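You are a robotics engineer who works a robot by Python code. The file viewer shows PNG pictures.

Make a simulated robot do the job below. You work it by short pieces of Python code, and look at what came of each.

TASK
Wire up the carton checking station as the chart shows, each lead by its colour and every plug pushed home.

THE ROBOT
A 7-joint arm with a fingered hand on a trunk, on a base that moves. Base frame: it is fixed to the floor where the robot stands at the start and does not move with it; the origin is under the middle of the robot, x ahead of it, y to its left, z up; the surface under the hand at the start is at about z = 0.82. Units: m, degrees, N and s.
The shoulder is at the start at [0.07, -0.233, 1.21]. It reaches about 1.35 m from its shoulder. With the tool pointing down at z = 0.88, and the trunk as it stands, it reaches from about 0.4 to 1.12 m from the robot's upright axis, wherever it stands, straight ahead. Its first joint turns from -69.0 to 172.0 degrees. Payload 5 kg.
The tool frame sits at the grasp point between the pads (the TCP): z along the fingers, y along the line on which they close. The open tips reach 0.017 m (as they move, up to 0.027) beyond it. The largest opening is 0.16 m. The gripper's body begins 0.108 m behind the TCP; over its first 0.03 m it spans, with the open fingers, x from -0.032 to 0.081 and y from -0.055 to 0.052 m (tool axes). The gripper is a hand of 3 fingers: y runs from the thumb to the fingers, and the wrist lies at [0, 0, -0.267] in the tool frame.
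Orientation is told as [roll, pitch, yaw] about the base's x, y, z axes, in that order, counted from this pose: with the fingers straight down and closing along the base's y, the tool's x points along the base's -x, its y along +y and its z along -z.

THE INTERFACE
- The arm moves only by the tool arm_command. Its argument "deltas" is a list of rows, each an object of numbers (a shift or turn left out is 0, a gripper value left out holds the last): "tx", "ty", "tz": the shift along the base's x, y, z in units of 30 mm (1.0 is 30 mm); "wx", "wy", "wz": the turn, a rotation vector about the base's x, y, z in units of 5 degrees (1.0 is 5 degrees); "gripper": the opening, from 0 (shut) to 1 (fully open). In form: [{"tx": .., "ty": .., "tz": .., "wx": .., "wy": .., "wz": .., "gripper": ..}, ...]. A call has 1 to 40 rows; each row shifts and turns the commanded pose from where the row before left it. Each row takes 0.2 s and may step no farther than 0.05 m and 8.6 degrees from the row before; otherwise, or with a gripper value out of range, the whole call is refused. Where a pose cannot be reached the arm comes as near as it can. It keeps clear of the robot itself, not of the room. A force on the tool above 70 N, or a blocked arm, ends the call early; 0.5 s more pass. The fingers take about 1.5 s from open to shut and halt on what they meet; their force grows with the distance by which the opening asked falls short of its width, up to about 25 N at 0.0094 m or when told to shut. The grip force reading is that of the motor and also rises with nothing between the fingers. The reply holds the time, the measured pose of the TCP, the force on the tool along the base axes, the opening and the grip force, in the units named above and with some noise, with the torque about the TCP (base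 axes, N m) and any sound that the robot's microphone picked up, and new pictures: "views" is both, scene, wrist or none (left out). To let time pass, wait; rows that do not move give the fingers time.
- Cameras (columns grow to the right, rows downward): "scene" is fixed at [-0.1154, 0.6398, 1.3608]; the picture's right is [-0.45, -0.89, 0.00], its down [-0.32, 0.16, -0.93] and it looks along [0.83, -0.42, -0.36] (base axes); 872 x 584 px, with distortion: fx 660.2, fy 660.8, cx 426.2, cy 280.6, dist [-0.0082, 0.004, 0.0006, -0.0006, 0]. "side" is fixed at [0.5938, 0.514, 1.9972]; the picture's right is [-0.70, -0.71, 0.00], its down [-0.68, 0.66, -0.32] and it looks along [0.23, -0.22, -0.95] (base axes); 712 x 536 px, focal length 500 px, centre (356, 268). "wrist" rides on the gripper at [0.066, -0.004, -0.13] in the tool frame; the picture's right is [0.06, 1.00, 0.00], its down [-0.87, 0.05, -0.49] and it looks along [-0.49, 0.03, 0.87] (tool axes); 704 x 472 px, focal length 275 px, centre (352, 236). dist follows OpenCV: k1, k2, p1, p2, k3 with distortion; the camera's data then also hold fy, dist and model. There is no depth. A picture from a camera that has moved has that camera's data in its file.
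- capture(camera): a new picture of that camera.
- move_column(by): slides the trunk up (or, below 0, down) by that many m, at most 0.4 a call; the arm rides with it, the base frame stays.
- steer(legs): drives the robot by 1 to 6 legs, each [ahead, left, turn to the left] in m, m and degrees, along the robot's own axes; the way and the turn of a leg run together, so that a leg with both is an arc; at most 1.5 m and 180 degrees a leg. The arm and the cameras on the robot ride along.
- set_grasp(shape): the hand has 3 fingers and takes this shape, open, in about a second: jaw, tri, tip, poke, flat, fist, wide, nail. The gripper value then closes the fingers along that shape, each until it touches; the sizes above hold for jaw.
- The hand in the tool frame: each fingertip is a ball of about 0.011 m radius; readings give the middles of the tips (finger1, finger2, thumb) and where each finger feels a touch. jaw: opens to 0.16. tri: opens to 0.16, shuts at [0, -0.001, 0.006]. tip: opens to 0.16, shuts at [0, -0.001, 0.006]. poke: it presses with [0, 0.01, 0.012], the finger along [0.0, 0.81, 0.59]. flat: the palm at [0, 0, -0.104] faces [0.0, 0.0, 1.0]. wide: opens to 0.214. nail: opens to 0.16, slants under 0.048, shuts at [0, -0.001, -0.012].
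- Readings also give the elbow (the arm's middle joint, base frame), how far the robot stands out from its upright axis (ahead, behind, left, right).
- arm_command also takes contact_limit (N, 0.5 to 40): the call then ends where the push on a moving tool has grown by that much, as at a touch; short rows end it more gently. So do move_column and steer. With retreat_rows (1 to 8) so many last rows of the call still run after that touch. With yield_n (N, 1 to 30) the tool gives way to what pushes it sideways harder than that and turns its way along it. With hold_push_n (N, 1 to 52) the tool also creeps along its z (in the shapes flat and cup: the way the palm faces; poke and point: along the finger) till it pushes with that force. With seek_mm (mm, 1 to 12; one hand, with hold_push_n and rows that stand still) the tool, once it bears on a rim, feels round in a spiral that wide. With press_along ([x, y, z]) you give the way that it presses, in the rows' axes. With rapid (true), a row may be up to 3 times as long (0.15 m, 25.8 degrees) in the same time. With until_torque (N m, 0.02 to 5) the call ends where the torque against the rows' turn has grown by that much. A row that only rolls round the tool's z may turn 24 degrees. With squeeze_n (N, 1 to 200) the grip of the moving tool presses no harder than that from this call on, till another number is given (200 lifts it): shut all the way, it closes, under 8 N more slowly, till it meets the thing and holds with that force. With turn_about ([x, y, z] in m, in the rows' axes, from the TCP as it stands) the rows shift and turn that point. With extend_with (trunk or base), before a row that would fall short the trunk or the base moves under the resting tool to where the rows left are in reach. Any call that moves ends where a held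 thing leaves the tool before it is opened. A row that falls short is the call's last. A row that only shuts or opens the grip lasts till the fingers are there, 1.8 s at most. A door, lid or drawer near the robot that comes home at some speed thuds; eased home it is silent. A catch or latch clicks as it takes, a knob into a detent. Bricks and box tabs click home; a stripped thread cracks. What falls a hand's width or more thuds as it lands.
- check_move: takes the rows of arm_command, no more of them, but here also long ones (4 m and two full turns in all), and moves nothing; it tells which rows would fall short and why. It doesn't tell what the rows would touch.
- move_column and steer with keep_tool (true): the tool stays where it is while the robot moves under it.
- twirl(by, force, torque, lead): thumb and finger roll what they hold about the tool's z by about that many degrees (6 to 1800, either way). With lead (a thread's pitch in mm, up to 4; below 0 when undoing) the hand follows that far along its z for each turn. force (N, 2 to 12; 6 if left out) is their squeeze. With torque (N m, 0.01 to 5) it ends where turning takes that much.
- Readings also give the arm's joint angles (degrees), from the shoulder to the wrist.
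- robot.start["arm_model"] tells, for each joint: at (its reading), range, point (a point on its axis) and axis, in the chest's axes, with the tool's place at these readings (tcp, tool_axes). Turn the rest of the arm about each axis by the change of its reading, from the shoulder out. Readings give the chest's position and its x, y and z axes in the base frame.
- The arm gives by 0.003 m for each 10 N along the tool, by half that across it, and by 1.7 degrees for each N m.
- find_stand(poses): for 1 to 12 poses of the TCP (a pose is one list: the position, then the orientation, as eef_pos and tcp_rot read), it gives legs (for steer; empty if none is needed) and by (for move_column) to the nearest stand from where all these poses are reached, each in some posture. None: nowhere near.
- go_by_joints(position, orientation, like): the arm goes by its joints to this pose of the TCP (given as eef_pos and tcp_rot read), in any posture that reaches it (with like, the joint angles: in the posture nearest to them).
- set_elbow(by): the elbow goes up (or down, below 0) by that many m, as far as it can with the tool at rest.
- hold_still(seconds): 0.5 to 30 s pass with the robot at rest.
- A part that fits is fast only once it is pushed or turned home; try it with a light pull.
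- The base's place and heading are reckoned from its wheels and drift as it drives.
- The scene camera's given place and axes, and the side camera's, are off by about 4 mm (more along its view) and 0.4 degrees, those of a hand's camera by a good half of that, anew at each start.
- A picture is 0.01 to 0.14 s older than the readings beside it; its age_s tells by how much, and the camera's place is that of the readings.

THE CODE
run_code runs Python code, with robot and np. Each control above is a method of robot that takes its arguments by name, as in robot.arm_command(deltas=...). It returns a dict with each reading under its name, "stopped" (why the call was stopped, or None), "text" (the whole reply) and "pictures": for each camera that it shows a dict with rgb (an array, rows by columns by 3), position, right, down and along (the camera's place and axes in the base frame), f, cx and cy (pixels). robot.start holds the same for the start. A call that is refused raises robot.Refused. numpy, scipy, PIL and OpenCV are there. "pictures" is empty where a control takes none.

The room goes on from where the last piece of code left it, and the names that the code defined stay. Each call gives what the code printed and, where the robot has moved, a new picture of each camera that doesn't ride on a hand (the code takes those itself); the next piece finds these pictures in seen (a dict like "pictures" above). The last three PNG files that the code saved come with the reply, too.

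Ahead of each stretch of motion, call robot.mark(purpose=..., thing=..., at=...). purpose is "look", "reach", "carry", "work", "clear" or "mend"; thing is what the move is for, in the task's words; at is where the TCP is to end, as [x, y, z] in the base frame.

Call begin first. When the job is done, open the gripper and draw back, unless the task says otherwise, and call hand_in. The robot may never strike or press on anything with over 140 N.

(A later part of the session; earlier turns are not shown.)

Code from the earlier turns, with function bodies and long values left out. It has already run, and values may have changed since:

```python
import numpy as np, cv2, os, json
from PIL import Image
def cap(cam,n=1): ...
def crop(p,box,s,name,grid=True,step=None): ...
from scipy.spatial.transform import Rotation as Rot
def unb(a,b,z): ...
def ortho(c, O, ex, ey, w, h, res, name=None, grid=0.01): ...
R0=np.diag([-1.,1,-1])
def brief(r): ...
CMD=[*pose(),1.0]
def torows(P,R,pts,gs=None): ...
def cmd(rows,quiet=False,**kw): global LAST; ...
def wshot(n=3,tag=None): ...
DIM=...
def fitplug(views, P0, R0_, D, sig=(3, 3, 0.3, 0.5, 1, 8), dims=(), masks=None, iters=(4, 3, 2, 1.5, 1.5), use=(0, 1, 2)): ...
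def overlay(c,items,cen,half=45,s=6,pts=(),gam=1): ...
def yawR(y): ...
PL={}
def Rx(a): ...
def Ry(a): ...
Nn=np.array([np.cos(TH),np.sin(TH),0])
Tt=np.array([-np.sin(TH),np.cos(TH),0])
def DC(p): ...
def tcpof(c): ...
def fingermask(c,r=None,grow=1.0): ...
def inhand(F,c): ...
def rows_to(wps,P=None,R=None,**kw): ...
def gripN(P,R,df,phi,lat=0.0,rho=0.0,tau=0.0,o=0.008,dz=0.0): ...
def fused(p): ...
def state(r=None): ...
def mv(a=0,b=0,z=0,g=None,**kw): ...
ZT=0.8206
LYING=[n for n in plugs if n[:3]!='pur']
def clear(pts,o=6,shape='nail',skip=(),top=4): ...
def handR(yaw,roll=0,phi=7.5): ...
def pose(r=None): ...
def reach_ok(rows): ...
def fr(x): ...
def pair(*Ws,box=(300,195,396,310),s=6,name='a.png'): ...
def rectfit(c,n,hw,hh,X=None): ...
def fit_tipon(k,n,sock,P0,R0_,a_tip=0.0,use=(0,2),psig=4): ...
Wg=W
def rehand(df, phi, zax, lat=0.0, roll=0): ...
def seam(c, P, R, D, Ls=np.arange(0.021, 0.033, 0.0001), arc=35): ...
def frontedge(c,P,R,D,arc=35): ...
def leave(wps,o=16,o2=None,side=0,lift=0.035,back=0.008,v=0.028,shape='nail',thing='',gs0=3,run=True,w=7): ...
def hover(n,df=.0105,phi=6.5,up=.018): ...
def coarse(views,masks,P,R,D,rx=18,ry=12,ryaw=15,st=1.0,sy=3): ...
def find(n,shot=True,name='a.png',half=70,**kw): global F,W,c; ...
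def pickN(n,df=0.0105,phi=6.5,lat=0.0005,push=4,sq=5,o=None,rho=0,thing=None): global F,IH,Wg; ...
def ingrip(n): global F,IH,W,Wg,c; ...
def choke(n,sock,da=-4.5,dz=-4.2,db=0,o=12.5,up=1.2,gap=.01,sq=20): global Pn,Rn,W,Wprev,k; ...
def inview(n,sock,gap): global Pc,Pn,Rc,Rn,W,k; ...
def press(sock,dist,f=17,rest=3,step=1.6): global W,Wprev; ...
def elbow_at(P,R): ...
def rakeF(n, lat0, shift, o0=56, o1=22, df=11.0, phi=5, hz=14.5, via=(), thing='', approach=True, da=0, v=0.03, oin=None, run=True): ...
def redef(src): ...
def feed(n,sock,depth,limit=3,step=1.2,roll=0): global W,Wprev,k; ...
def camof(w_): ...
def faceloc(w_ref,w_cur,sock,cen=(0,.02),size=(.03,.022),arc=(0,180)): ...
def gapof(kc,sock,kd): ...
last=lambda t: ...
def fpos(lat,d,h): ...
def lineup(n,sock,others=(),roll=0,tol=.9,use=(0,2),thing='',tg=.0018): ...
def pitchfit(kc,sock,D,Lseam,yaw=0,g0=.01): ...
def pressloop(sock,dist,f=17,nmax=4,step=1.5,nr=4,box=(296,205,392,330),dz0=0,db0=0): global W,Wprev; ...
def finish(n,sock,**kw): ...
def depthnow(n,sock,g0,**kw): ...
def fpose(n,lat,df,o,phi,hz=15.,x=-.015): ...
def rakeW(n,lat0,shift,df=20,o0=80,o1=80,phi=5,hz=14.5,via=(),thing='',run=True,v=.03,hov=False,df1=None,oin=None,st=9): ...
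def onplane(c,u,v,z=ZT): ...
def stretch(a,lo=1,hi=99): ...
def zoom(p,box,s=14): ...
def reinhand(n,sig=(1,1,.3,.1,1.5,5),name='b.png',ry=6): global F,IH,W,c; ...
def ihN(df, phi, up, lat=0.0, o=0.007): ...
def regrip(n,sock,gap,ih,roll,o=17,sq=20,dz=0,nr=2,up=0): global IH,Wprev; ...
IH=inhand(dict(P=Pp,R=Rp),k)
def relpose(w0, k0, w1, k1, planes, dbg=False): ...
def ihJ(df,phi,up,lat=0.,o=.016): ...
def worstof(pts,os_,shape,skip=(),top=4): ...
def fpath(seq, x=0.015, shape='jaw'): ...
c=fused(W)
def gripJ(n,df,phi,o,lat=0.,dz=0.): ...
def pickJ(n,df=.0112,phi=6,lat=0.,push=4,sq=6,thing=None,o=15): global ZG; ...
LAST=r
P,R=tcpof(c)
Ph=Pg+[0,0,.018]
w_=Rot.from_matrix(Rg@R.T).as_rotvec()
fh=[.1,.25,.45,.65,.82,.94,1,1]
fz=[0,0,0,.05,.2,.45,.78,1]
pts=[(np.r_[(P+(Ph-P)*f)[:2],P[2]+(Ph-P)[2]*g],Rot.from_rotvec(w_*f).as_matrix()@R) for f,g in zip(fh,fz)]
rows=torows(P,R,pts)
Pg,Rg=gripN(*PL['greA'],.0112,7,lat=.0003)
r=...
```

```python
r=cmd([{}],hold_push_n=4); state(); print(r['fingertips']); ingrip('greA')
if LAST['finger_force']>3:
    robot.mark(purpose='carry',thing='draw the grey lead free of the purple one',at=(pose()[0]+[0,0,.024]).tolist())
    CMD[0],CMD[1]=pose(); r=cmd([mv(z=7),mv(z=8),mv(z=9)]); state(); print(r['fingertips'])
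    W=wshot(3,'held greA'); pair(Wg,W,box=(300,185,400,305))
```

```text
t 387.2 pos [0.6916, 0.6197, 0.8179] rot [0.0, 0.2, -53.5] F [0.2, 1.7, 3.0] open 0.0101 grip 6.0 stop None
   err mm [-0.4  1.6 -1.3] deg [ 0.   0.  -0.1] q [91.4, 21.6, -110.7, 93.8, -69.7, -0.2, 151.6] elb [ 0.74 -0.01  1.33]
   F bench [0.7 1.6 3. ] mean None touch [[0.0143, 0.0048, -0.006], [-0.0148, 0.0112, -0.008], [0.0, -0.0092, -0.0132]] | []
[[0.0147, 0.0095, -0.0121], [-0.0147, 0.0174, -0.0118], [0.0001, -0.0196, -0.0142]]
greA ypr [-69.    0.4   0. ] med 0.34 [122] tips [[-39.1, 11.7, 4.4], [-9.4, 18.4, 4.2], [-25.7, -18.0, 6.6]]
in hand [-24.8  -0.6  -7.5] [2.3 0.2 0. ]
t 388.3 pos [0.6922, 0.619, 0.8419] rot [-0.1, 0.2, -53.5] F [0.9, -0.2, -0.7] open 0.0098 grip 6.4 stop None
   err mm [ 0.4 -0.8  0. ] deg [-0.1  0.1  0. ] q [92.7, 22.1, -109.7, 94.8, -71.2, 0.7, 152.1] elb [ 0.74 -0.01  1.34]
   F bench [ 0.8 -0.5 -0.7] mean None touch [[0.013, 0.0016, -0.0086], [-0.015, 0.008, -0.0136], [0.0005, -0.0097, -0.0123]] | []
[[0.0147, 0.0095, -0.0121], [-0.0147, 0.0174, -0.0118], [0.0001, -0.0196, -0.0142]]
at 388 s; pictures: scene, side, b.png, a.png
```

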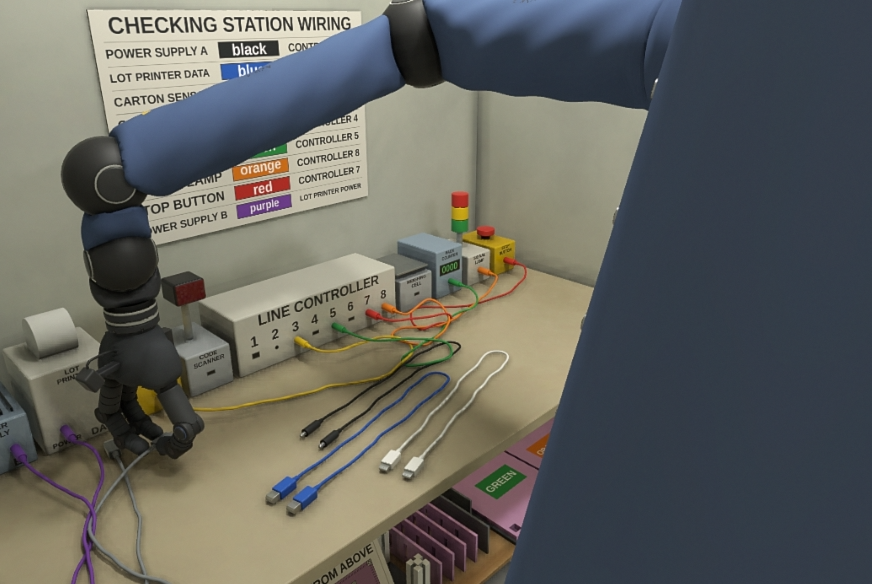

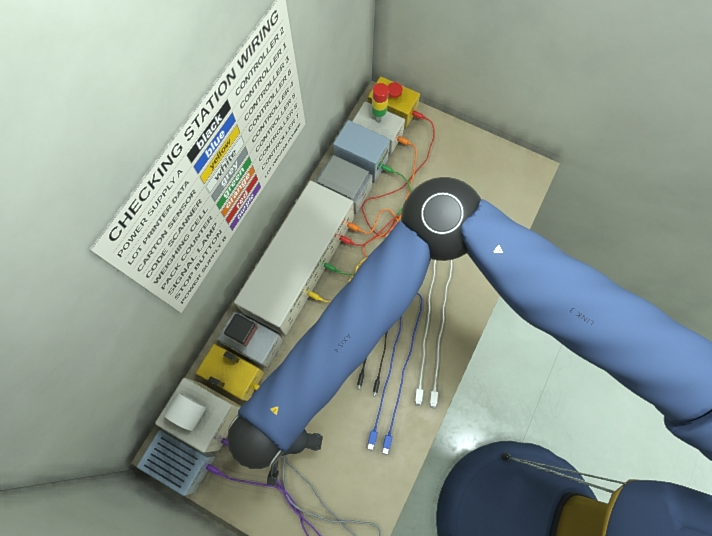

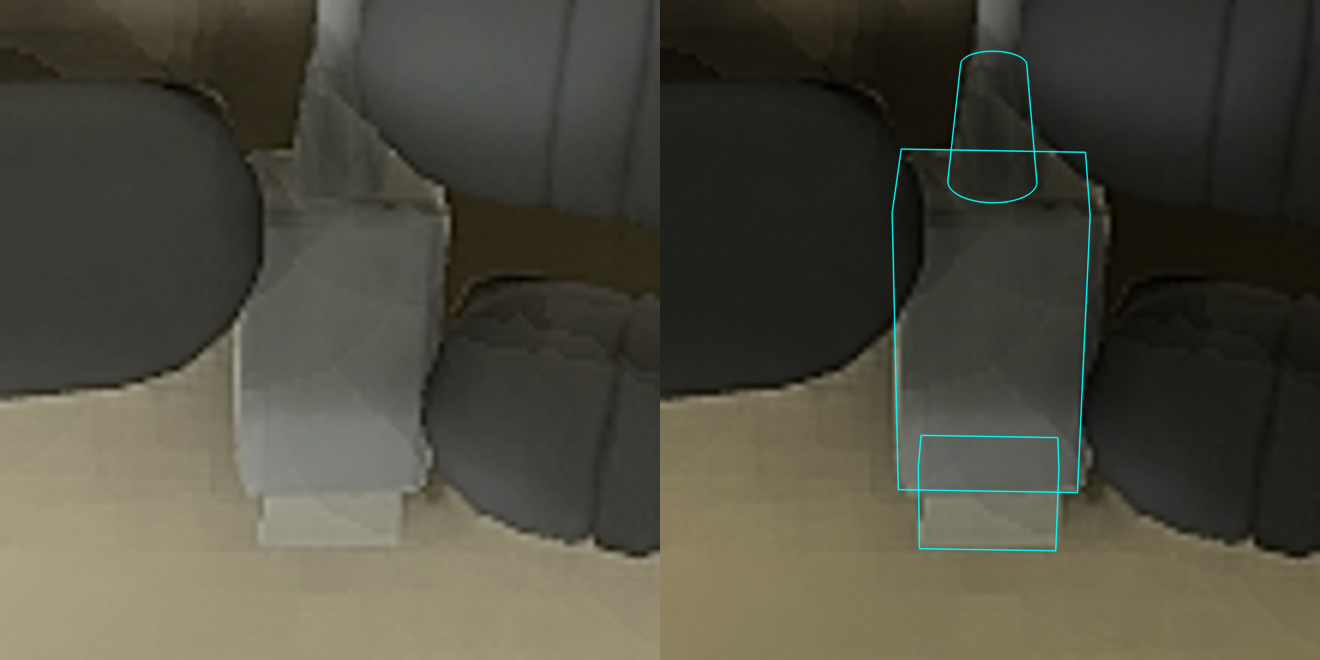

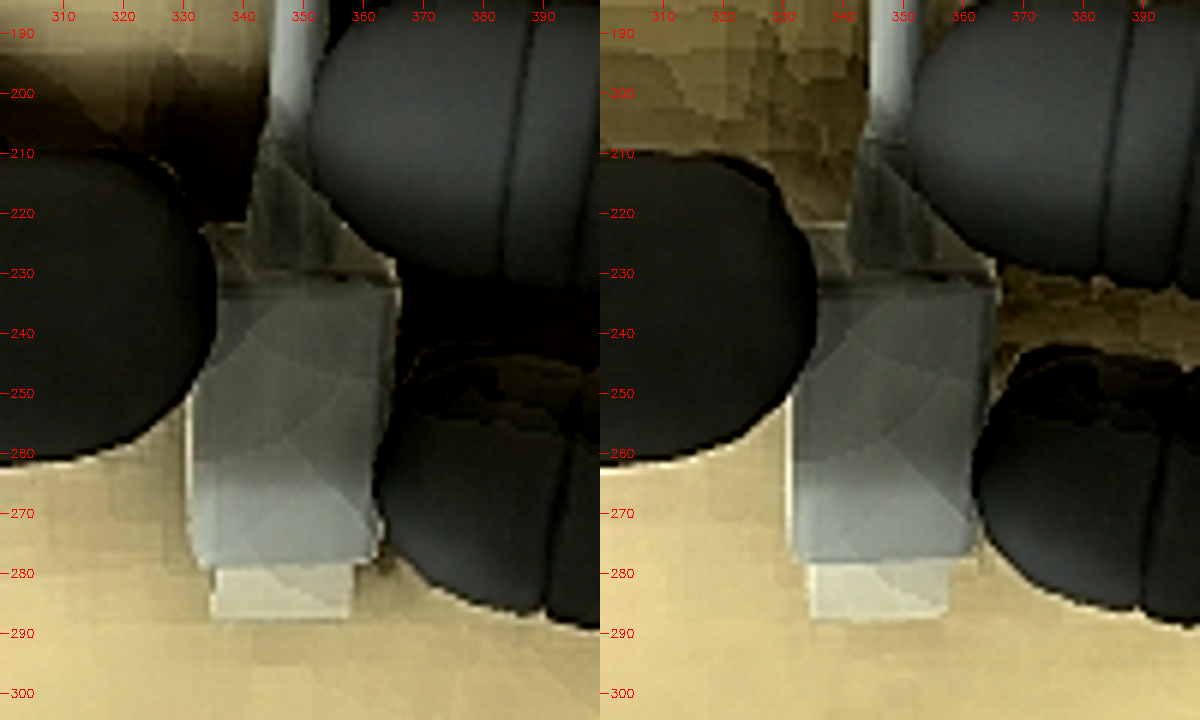

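```python
LYING.remove('greA')
c=fused(W); Pt,Rt=tcpof(c)
Fq=fitplug([c],Pt+Rt@IH[0],Rt@IH[1],DIM['gre'],sig=(1,1,.3,1,.5,3),dims=('L','w','pl','pw'),masks=[fingermask(c)],iters=(3,2,1.5,1.5))
print({k_:round(Fq['D'][k_]*1000,1) for k_ in('L','w','h','pl','pw','ph')},(inhand(Fq,c)[0]*1000).round(1),Rot.from_matrix(R0@inhand(Fq,c)[1]).as_euler('ZYX',degrees=True).round(1),Fq['med'],Fq['n'])
Image.fromarray(overlay(c,[(Fq['P'],Fq['R'],Fq['D'])],Fq['P']-Fq['R'][:,0]*.012,55,7,gam=.7)).save('b.png')
P,R=pose(); CMD[0],CMD[1]=P,R
wps=[(unb(.83,.32,.905),handR(-76,0,0)),(unb(.79,-.04,.935),handR(-85,0,0))]
rows=rows_to(wps,P,R,v=.03,blend=.03); assert reach_ok(rows)
robot.mark(purpose='carry',thing='draw the grey lead free of the purple one',at=wps[-1][0].tolist())
r=cmd(rows,squeeze_n=8); state()
```

```text
{'L': np.float64(25.9), 'w': np.float64(15.5), 'h': 10.7, 'pl': np.float64(8.6), 'pw': np.float64(12.5), 'ph': 4.5} [-24.9  -0.4  -7.6] [ 1.1  0.3 -1.6] 0.1702133755322754 [110]
t 392.5 pos [0.7684, 0.2007, 0.9351] rot [0.3, -0.3, -66.9] F [-0.2, 0.0, -1.0] open 0.0073 grip 8.1 stop None
   err mm [ 1.5 -0.6  0.1] deg [-0.2 -0.4  0.3] q [108.3, 63.7, -118.1, 113.9, -76.4, 1.9, 141.8] elb [ 0.52 -0.36  1.4 ]
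   F bench [-0.2  0.1 -1. ] mean None touch [[0.0136, 0.003, -0.0085], [-0.0153, 0.0088, -0.0115], [-0.0002, -0.0085, -0.0109]] | []
at 393 s; pictures: scene, side, b.png
```

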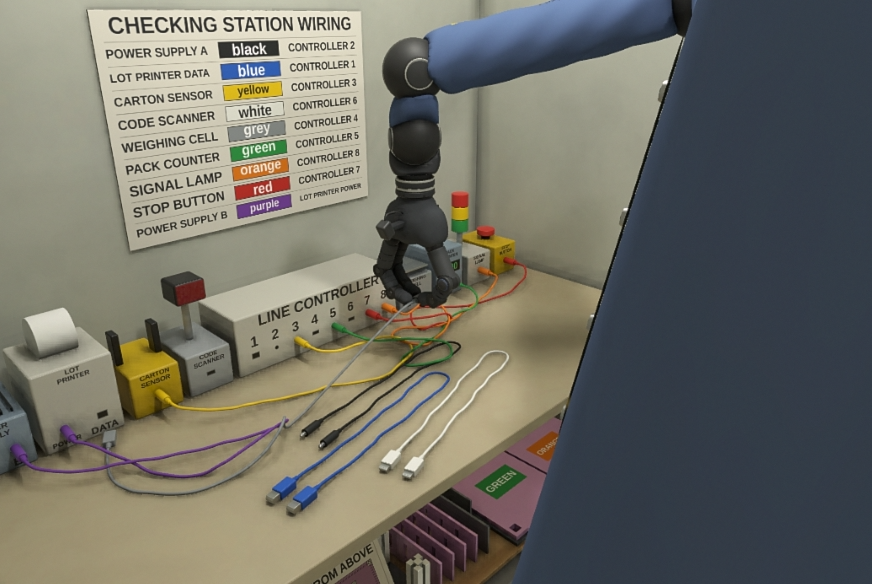

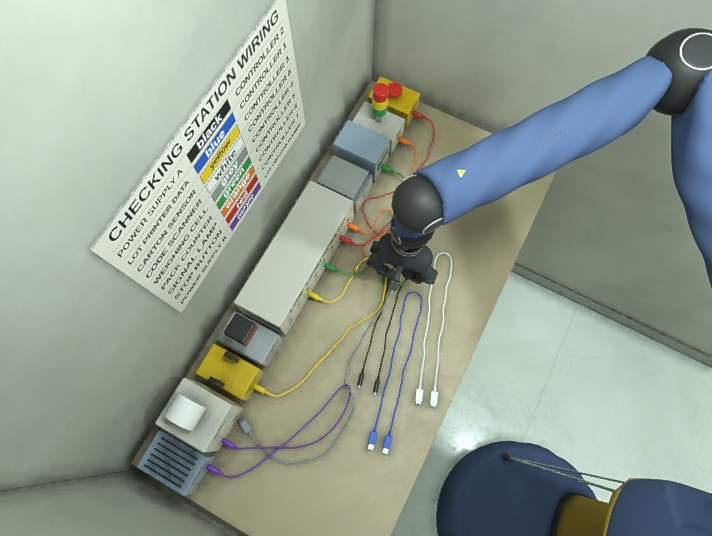

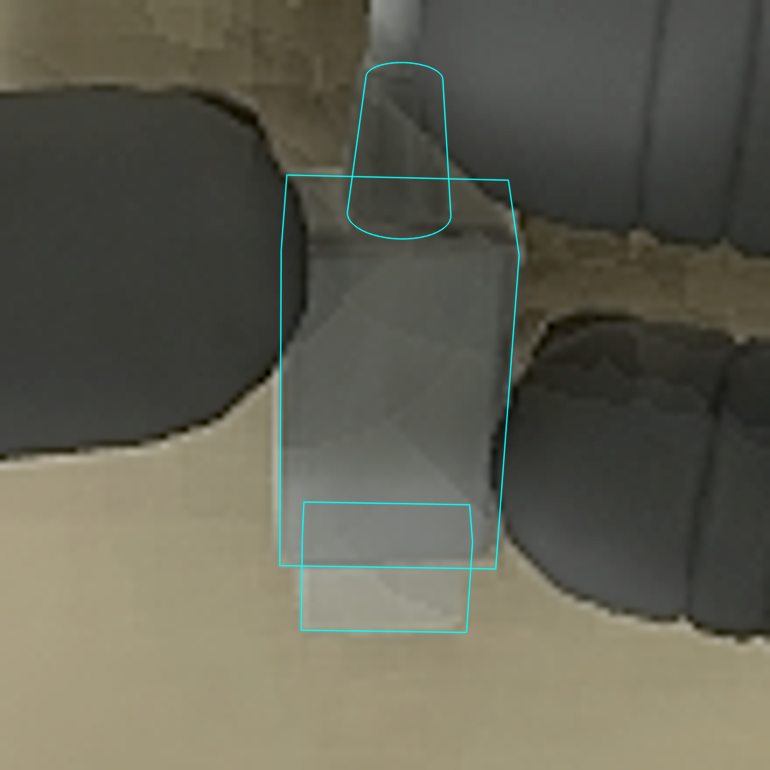

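```python
Wp=W; W=wshot(4,'held greA'); pair(Wp,W,box=(300,185,400,305)); print(LAST['fingertips'])
s1=cap('scene',6); s2=cap('side',6)
Image.fromarray(crop(s1,(80,390,340,510),6,None)).save('s1.png')
Image.fromarray(ortho(DC(s2),unb(.80,.33,ZT+.002),-Tt,-Nn,.56,.36,.0004,None,grid=.05)).save('s2.png')
```

```text
[[0.0149, 0.0097, -0.0111], [-0.0155, 0.0161, -0.0106], [-0.0001, -0.0182, -0.0142]]
at 393 s; pictures: a.png, s1.png, s2.png
```

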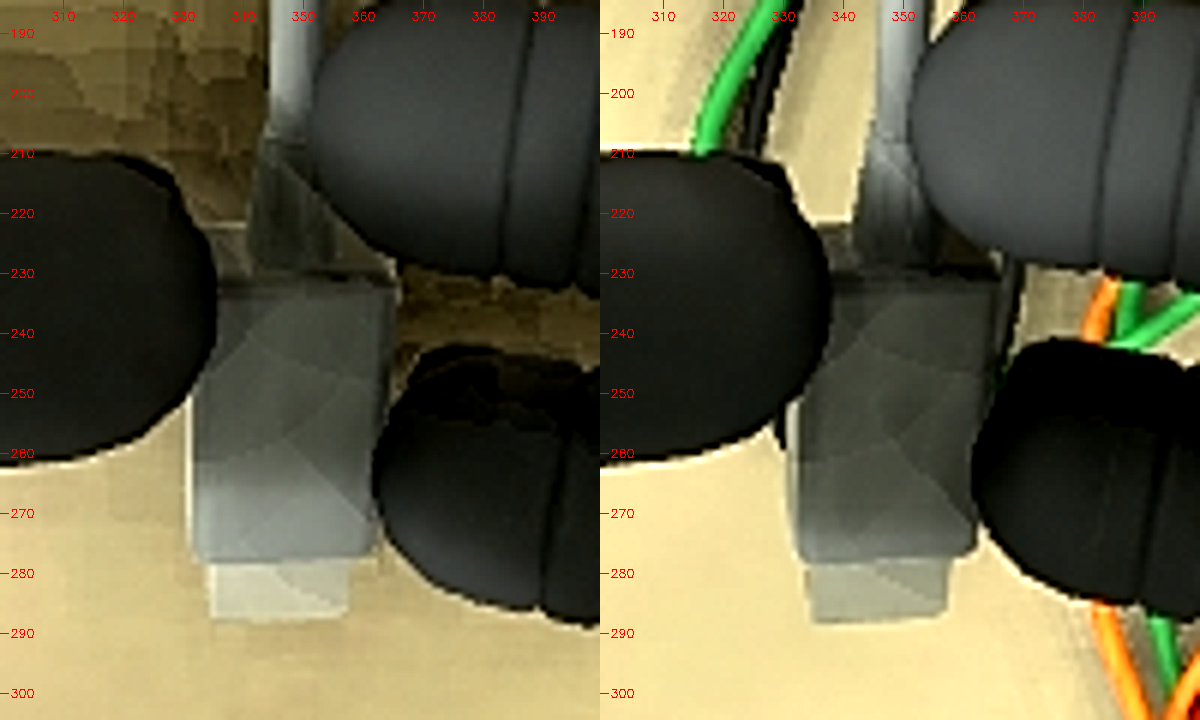

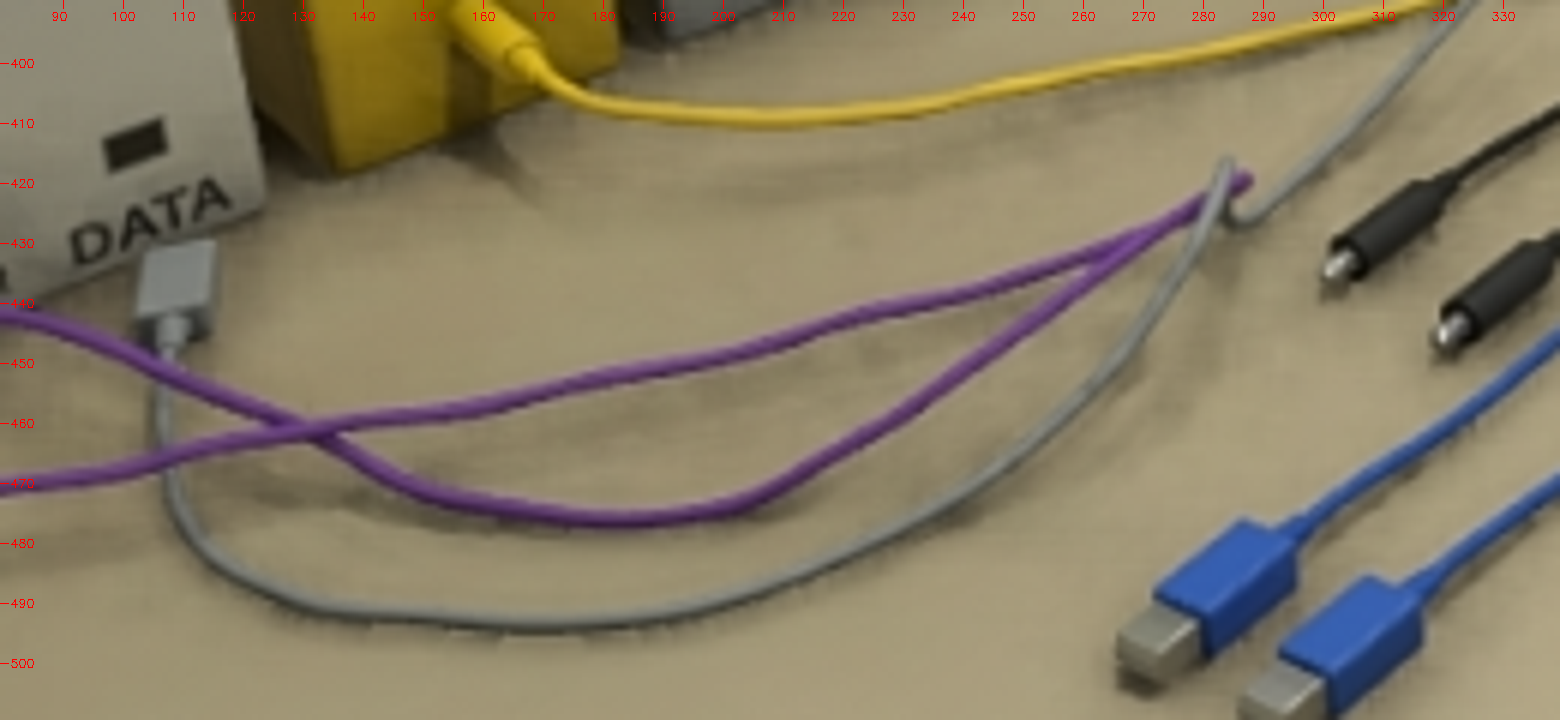

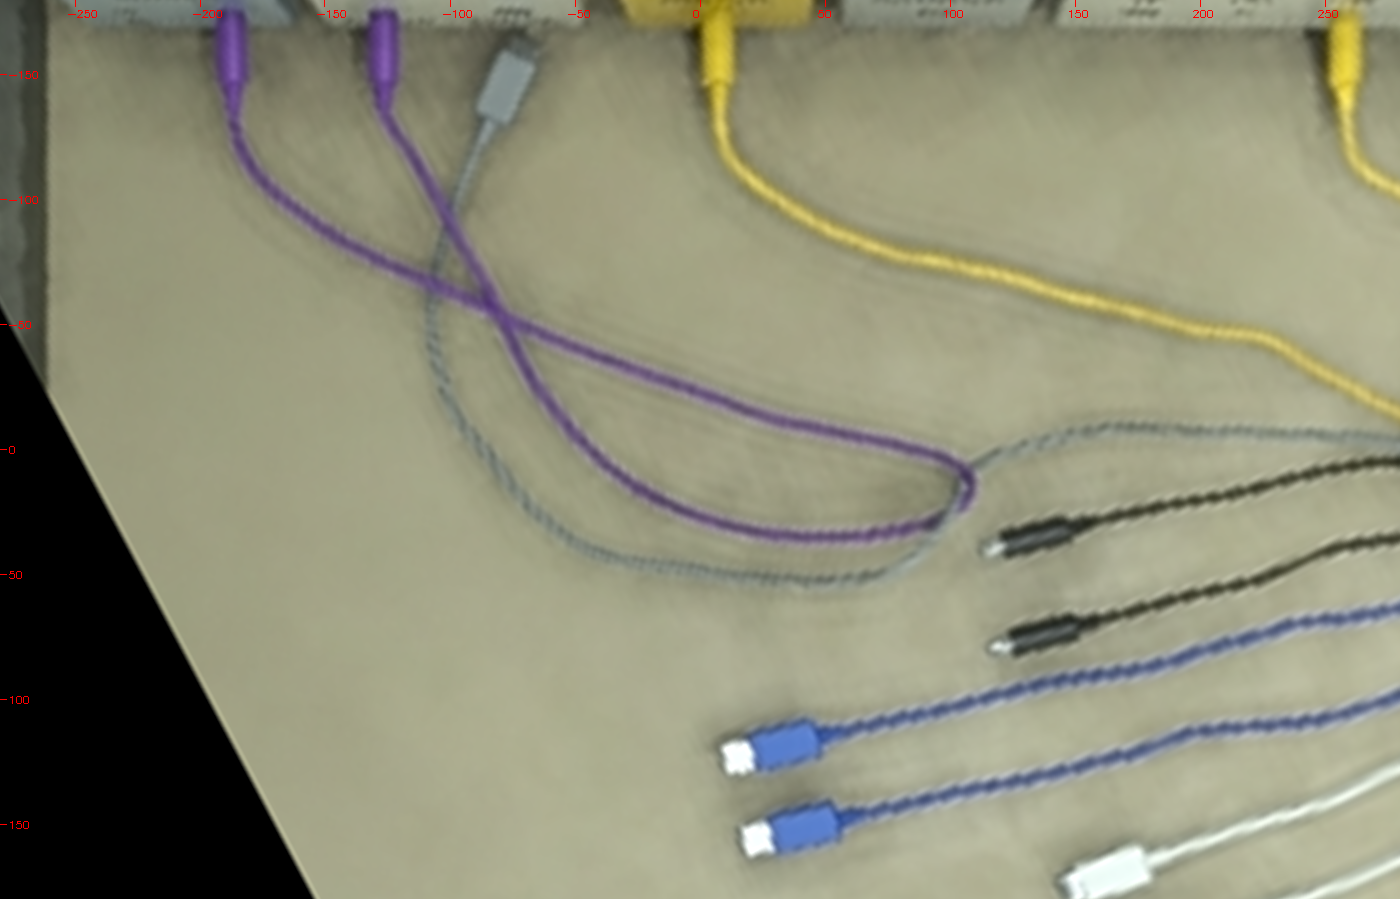

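```python
def hR(yaw,pitch): return yawR(yaw)@Ry(-pitch)@R0
P,R=pose()
for X,p_ in(((.78,-.25,1.0),15),((.77,-.46,1.10),30),((.75,-.49,1.18),35),((.72,-.49,1.25),40)):
    Rq=hR(-85,p_); print(X,p_,elbow_at(unb(*X),Rq),clear([(unb(*X),Rq)],o=10,top=2))
wps=[(unb(.78,-.25,1.0),hR(-85,15)),(unb(.77,-.46,1.10),hR(-85,30)),(unb(.75,-.49,1.18),hR(-85,35))]
print(robot.check_move(deltas=rows_to(wps,P,R,v=.03))['text'])
```

```text
(0.78, -0.25, 1.0) 15 (np.True_, array([ 134.,   68., -144.,  110.,  -83.,   -2.,  129.]), array([ 0.443, -0.402,  1.462]), array([ 0.774, -0.159,  1.349])) {'count': (165.3, 'f2.1.00'), 'weigh': (173.9, 'f1.1.00')}
(0.77, -0.46, 1.1) 30 (np.False_, array([ 140.,   77., -146.,   93.,  -83.,  -19.,  103.]), array([ 0.38, -0.44,  1.42]), array([ 0.792, -0.341,  1.378])) {'wallR': (101.8, 'f2.0.00'), 'tower': (199.1, 'f1.2.00')}
(0.75, -0.49, 1.18) 35 (np.False_, array([ 146.,   77., -146.,   89.,  -83.,  -23.,   96.]), array([ 0.355, -0.448,  1.426]), array([ 0.773, -0.378,  1.463])) {'wallR': (73.3, 'f2.0.00'), 'tower': (261.8, 'f1.1.67')}
(0.72, -0.49, 1.25) 40 (np.False_, array([ 149.,   74., -146.,   93.,  -83.,  -30.,   97.]), array([ 0.297, -0.472,  1.324]), array([ 0.685, -0.421,  1.491])) {'wallR': (74.9, 'f2.0.00'), 'tower': (328.6, 'f1.1.17')}
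would fall short: row 10, 11, 12, 13, 14, 15, 16, 17, 18, 19, 20, 21 (row 10: joint 3, 5 at its end (1 is at the shoulder); short by 0.013 m and 1.0 degrees; another posture of the arm reaches the last pose; with extend_with the robot looks for a place from which the rows are in reach)
fingertips at the last pose, as now bent (base frame): [[0.867, -0.218, 1.179], [0.882, -0.238, 1.197], [0.845, -0.239, 1.19]]
at 393 s; pictures: scene, side
```

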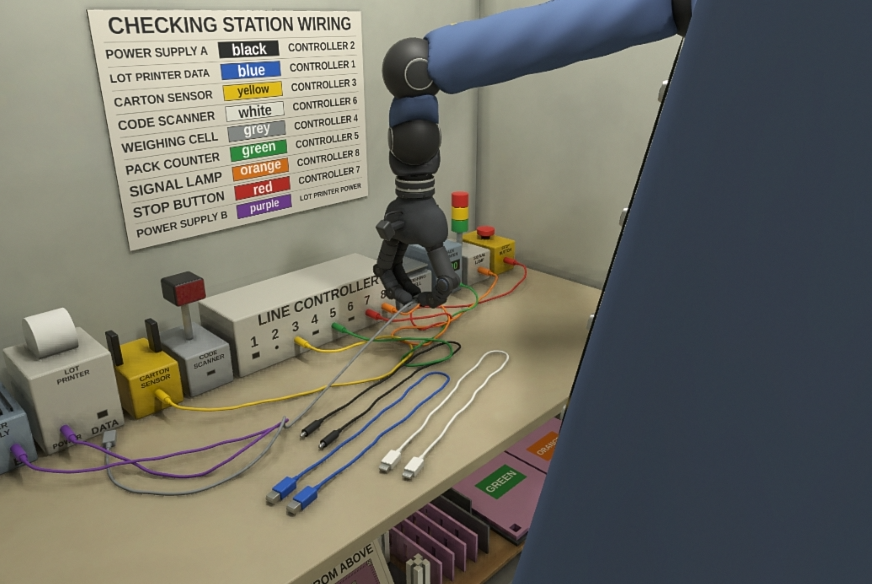

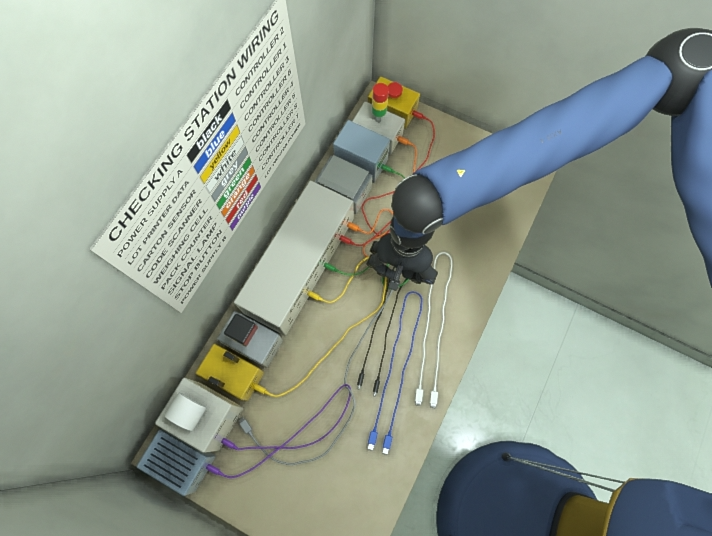

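```python
def hR(yaw,pitch,roll=0): return yawR(yaw)@Ry(-pitch)@Rx(roll)@R0
for X in((.80,-.25,1.0),(.80,-.46,1.10),(.80,-.47,1.20)):
  for p_,ro in((0,20),(15,25),(15,40),(25,35)):
    Rq=hR(-85,p_,ro); print(X,p_,ro,elbow_at(unb(*X),Rq),clear([(unb(*X),Rq)],o=10,top=1))
wps=[(unb(.80,-.25,1.0),hR(-85,5,18)),(unb(.80,-.46,1.10),hR(-85,15,32)),(unb(.80,-.47,1.2),hR(-85,15,40))]
print(robot.check_move(deltas=rows_to(wps,P,R,v=.03))['text'])
```

```text
(0.8, -0.25, 1.0) 0 20 (np.True_, array([ 118.,   90., -117.,  114.,  -74.,   -9.,  116.]), array([ 0.307, -0.47 ,  1.329]), array([ 0.684, -0.273,  1.34 ])) {'count': (161.6, 'f2.1.00')}
(0.8, -0.25, 1.0) 15 25 (np.True_, array([ 118.,   87., -120.,  121.,  -76.,  -26.,  120.]), array([ 0.325, -0.465,  1.337]), array([ 0.667, -0.211,  1.325])) {'count': (168.5, 'f2.1.00')}
(0.8, -0.25, 1.0) 15 40 (np.True_, array([ 116.,   98., -120.,  127.,  -57.,  -36.,  105.]), array([ 0.232, -0.48 ,  1.287]), array([ 0.59 , -0.249,  1.277])) {'table': (157.8, 'th.1.00')}
(0.8, -0.25, 1.0) 25 35 (np.True_, array([ 116.,   90., -122.,  127.,  -69.,  -43.,  115.]), array([ 0.302, -0.471,  1.322]), array([ 0.624, -0.195,  1.288])) {'table': (162.0, 'th.1.00')}
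(0.8, -0.46, 1.1) 0 20 (np.True_, array([ 78.,  94., -65.,  92., -83.,   1.,  91.]), array([ 0.262, -0.478,  1.343]), array([ 0.677, -0.47 ,  1.439])) {'wallR': (55.0, 'wrist')}
(0.8, -0.46, 1.1) 15 25 (np.True_, array([ 121.,   97., -105.,  102.,  -83.,  -18.,   92.]), array([ 0.242, -0.479,  1.3  ]), array([ 0.646, -0.417,  1.42 ])) {'wallR': (98.4, 'f2.0.00')}
(0.8, -0.46, 1.1) 15 40 (np.True_, array([ 130.,  108., -111.,  108.,  -70.,  -20.,   82.]), array([ 0.166, -0.473,  1.224]), array([ 0.566, -0.442,  1.368])) {'wallR': (97.1, 'th.2.00')}
(0.8, -0.46, 1.1) 25 35 (np.True_, array([ 133.,  105., -115.,  111.,  -75.,  -31.,   83.]), array([ 0.194, -0.476,  1.238]), array([ 0.59 , -0.402,  1.376])) {'wallR': (99.4, 'th.1.00')}
(0.8, -0.47, 1.2) 0 20 (np.False_, array([ 169.,   90., -146.,   87.,  -83.,   -1.,   90.]), array([ 0.319, -0.454,  1.449]), array([ 0.705, -0.462,  1.627])) {'wallR': (45.0, 'wrist')}
(0.8, -0.47, 1.2) 15 25 (np.False_, array([ 169.,   85., -146.,   91.,  -83.,  -11.,   91.]), array([ 0.309, -0.465,  1.393]), array([ 0.697, -0.415,  1.561])) {'wallR': (88.4, 'f2.0.00')}
(0.8, -0.47, 1.2) 15 40 (np.True_, array([ 138.,  104., -106.,  105.,  -82.,  -18.,   84.]), array([ 0.206, -0.476,  1.243]), array([ 0.566, -0.448,  1.469])) {'wallR': (87.1, 'th.2.00')}
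(0.8, -0.47, 1.2) 25 35 (np.True_, array([122., 100., -96., 108., -83., -25.,  87.]), array([ 0.215, -0.481,  1.29 ]), array([ 0.589, -0.403,  1.477])) {'wallR': (89.4, 'th.1.00')}
every row is in reach
fingertips at the last pose, as now bent (base frame): [[0.9, -0.187, 1.209], [0.915, -0.212, 1.221], [0.885, -0.214, 1.198]]
at 393 s; pictures: scene, side
```

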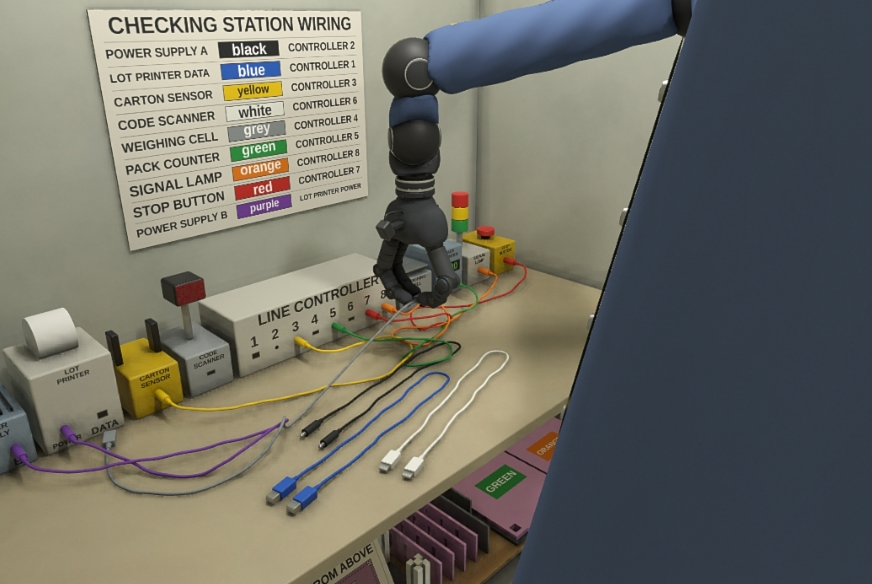

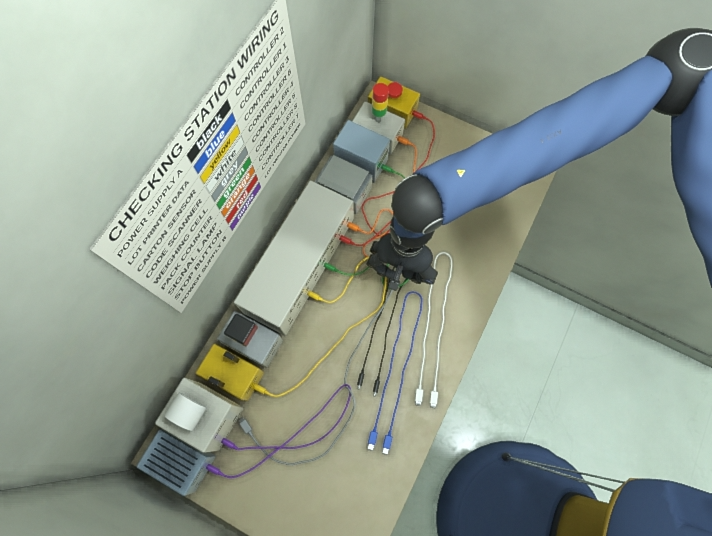

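```python
wps=[(unb(.85,-.22,.99),hR(-85,3,12)),(unb(.87,-.36,1.05),hR(-85,8,22))]
for w_ in wps+[(unb(.87,-.46,1.10),hR(-85,12,27))]: print(elbow_at(*w_),clear([w_],o=10,top=2))
P,R=pose(); CMD[0],CMD[1]=P,R
rows=rows_to(wps,P,R,v=.028,blend=.03); assert reach_ok(rows)
robot.mark(purpose='carry',thing='draw the grey lead free of the purple one',at=wps[-1][0].tolist())
r=cmd(rows); state()
s1=cap('scene',4); Image.fromarray(crop(s1,(80,370,400,510),5,None)).save('s1.png')
```

```text
(np.True_, array([ 115.,   77., -119.,  106.,  -76.,   -5.,  121.]), array([ 0.414, -0.432,  1.379]), array([ 0.778, -0.214,  1.343])) {'count': (117.9, 'f2.1.00'), 'ctl': (123.0, 'f1.1.00')}
(np.True_, array([ 122.,   87., -117.,  100.,  -76.,  -11.,  103.]), array([ 0.331, -0.463,  1.347]), array([ 0.737, -0.342,  1.384])) {'tower': (111.8, 'f2.1.00'), 'count': (153.9, 'f1.0.00')}
(np.True_, array([ 132.,   92., -119.,   94.,  -76.,  -14.,   90.]), array([ 0.291, -0.473,  1.324]), array([ 0.704, -0.43 ,  1.417])) {'wallR': (97.3, 'f2.0.00'), 'tower': (143.3, 'f1.1.00')}
t 396.9 pos [0.9386, -0.0779, 1.0486] rot [22.2, -8.2, -67.2] F [0.3, 0.1, -0.6] open 0.0072 grip 7.7 stop None
   err mm [-1.7  2.1 -1.4] deg [-0.1 -0.3  0. ] q [114.6, 87.4, -108.8, 100.8, -76.0, -11.9, 103.1] elb [ 0.33 -0.46  1.35]
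   F bench [ 0.3  0.  -0.6] mean None touch [[0.0127, 0.0019, -0.007], [-0.0146, 0.0083, -0.012], [0.0006, -0.0084, -0.0116]] | []
at 398 s; pictures: scene, side, s1.png
```

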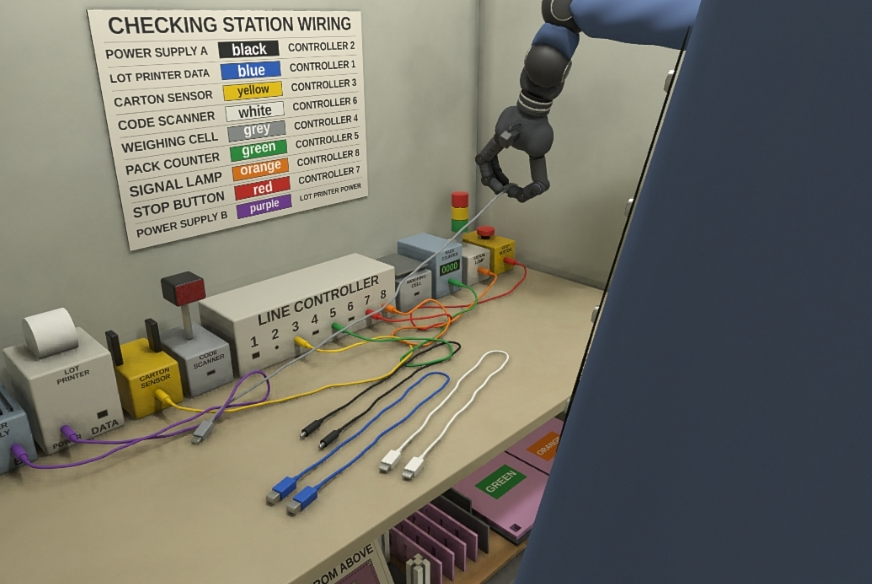

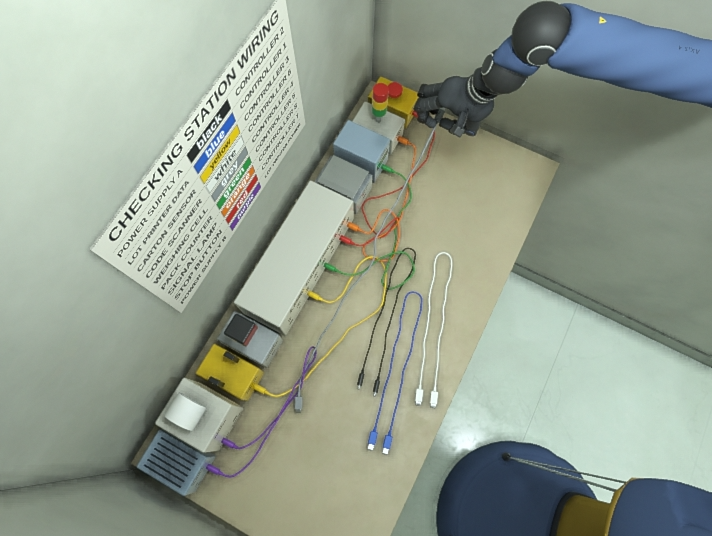

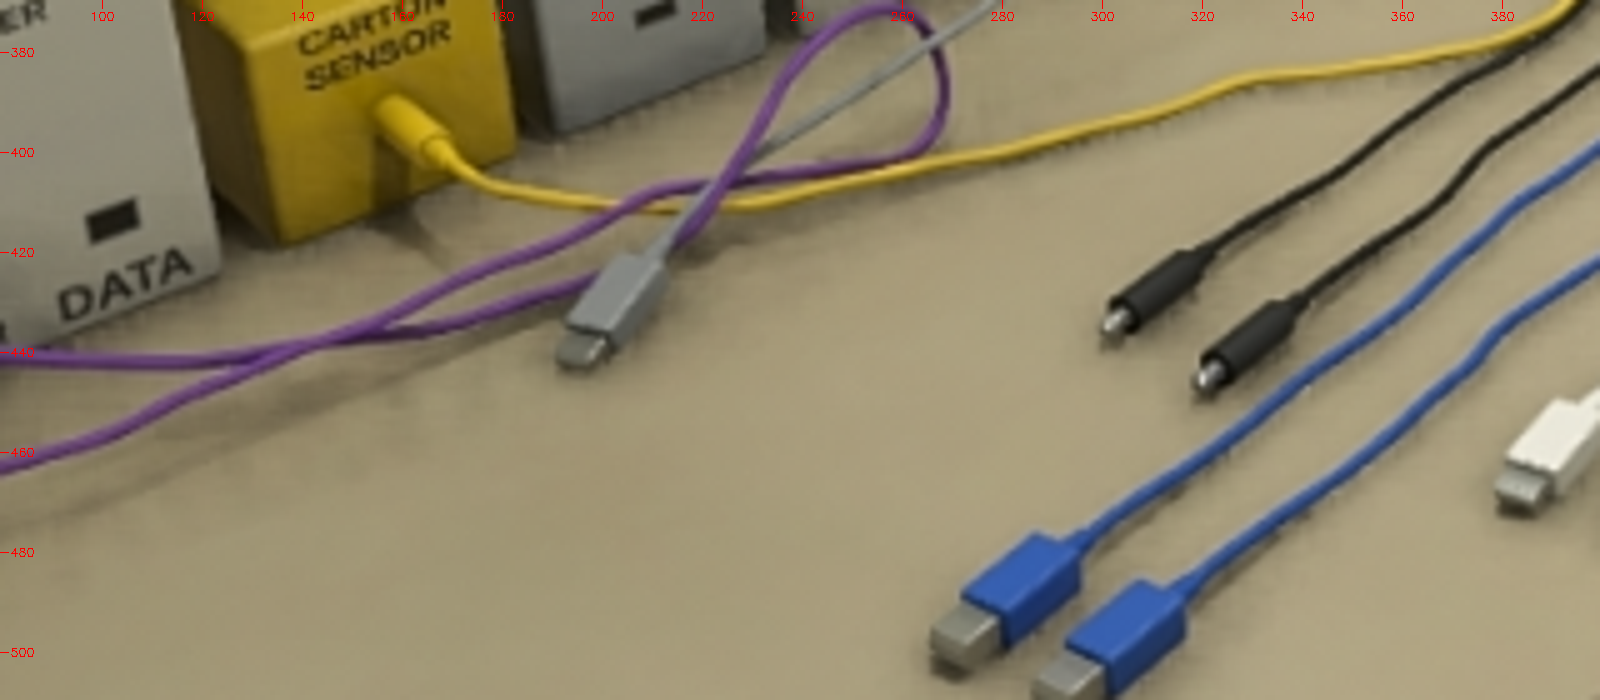

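```python
wps=[(unb(.80,-.465,1.10),hR(-85,15,29))]
for w_ in wps: print(elbow_at(*w_),clear([w_],o=10,top=2))
P,R=pose(); CMD[0],CMD[1]=P,R
rows=rows_to(wps,P,R,v=.016,blend=.03); assert reach_ok(rows)
robot.mark(purpose='carry',thing='draw the grey lead free of the purple one',at=wps[-1][0].tolist())
r=cmd(rows); state()
s1=cap('scene',4); Image.fromarray(crop(s1,(120,340,400,480),5,None)).save('s1.png')
s2=cap('side',4); Image.fromarray(ortho(DC(s2),unb(.82,.25,ZT+.002),-Tt,-Nn,.56,.32,.0004,None,grid=.05)).save('s2.png')
```

```text
(np.True_, array([ 120.,  100., -104.,  104.,  -79.,  -18.,   89.]), array([ 0.218, -0.481,  1.287]), array([ 0.623, -0.428,  1.408])) {'wallR': (93.4, 'f2.0.00'), 'tower': (201.8, 'f1.1.00')}
t 405.5 pos [0.9078, -0.2004, 1.0971] rot [28.9, -14.8, -67.4] F [0.5, 0.7, -0.4] open 0.0071 grip 8.0 stop None
   err mm [ 1.5 -0.2 -2.9] deg [ 0.1  0.2 -0.2] q [121.1, 100.0, -104.3, 103.5, -79.1, -18.2, 89.2] elb [ 0.22 -0.48  1.29]
   F bench [ 0.7  0.5 -0.4] mean None touch [[0.0122, 0.0013, -0.0071], [-0.0154, 0.0081, -0.0107], [0.0006, -0.0083, -0.0112]] | []
at 406 s; pictures: scene, side, s1.png, s2.png
```

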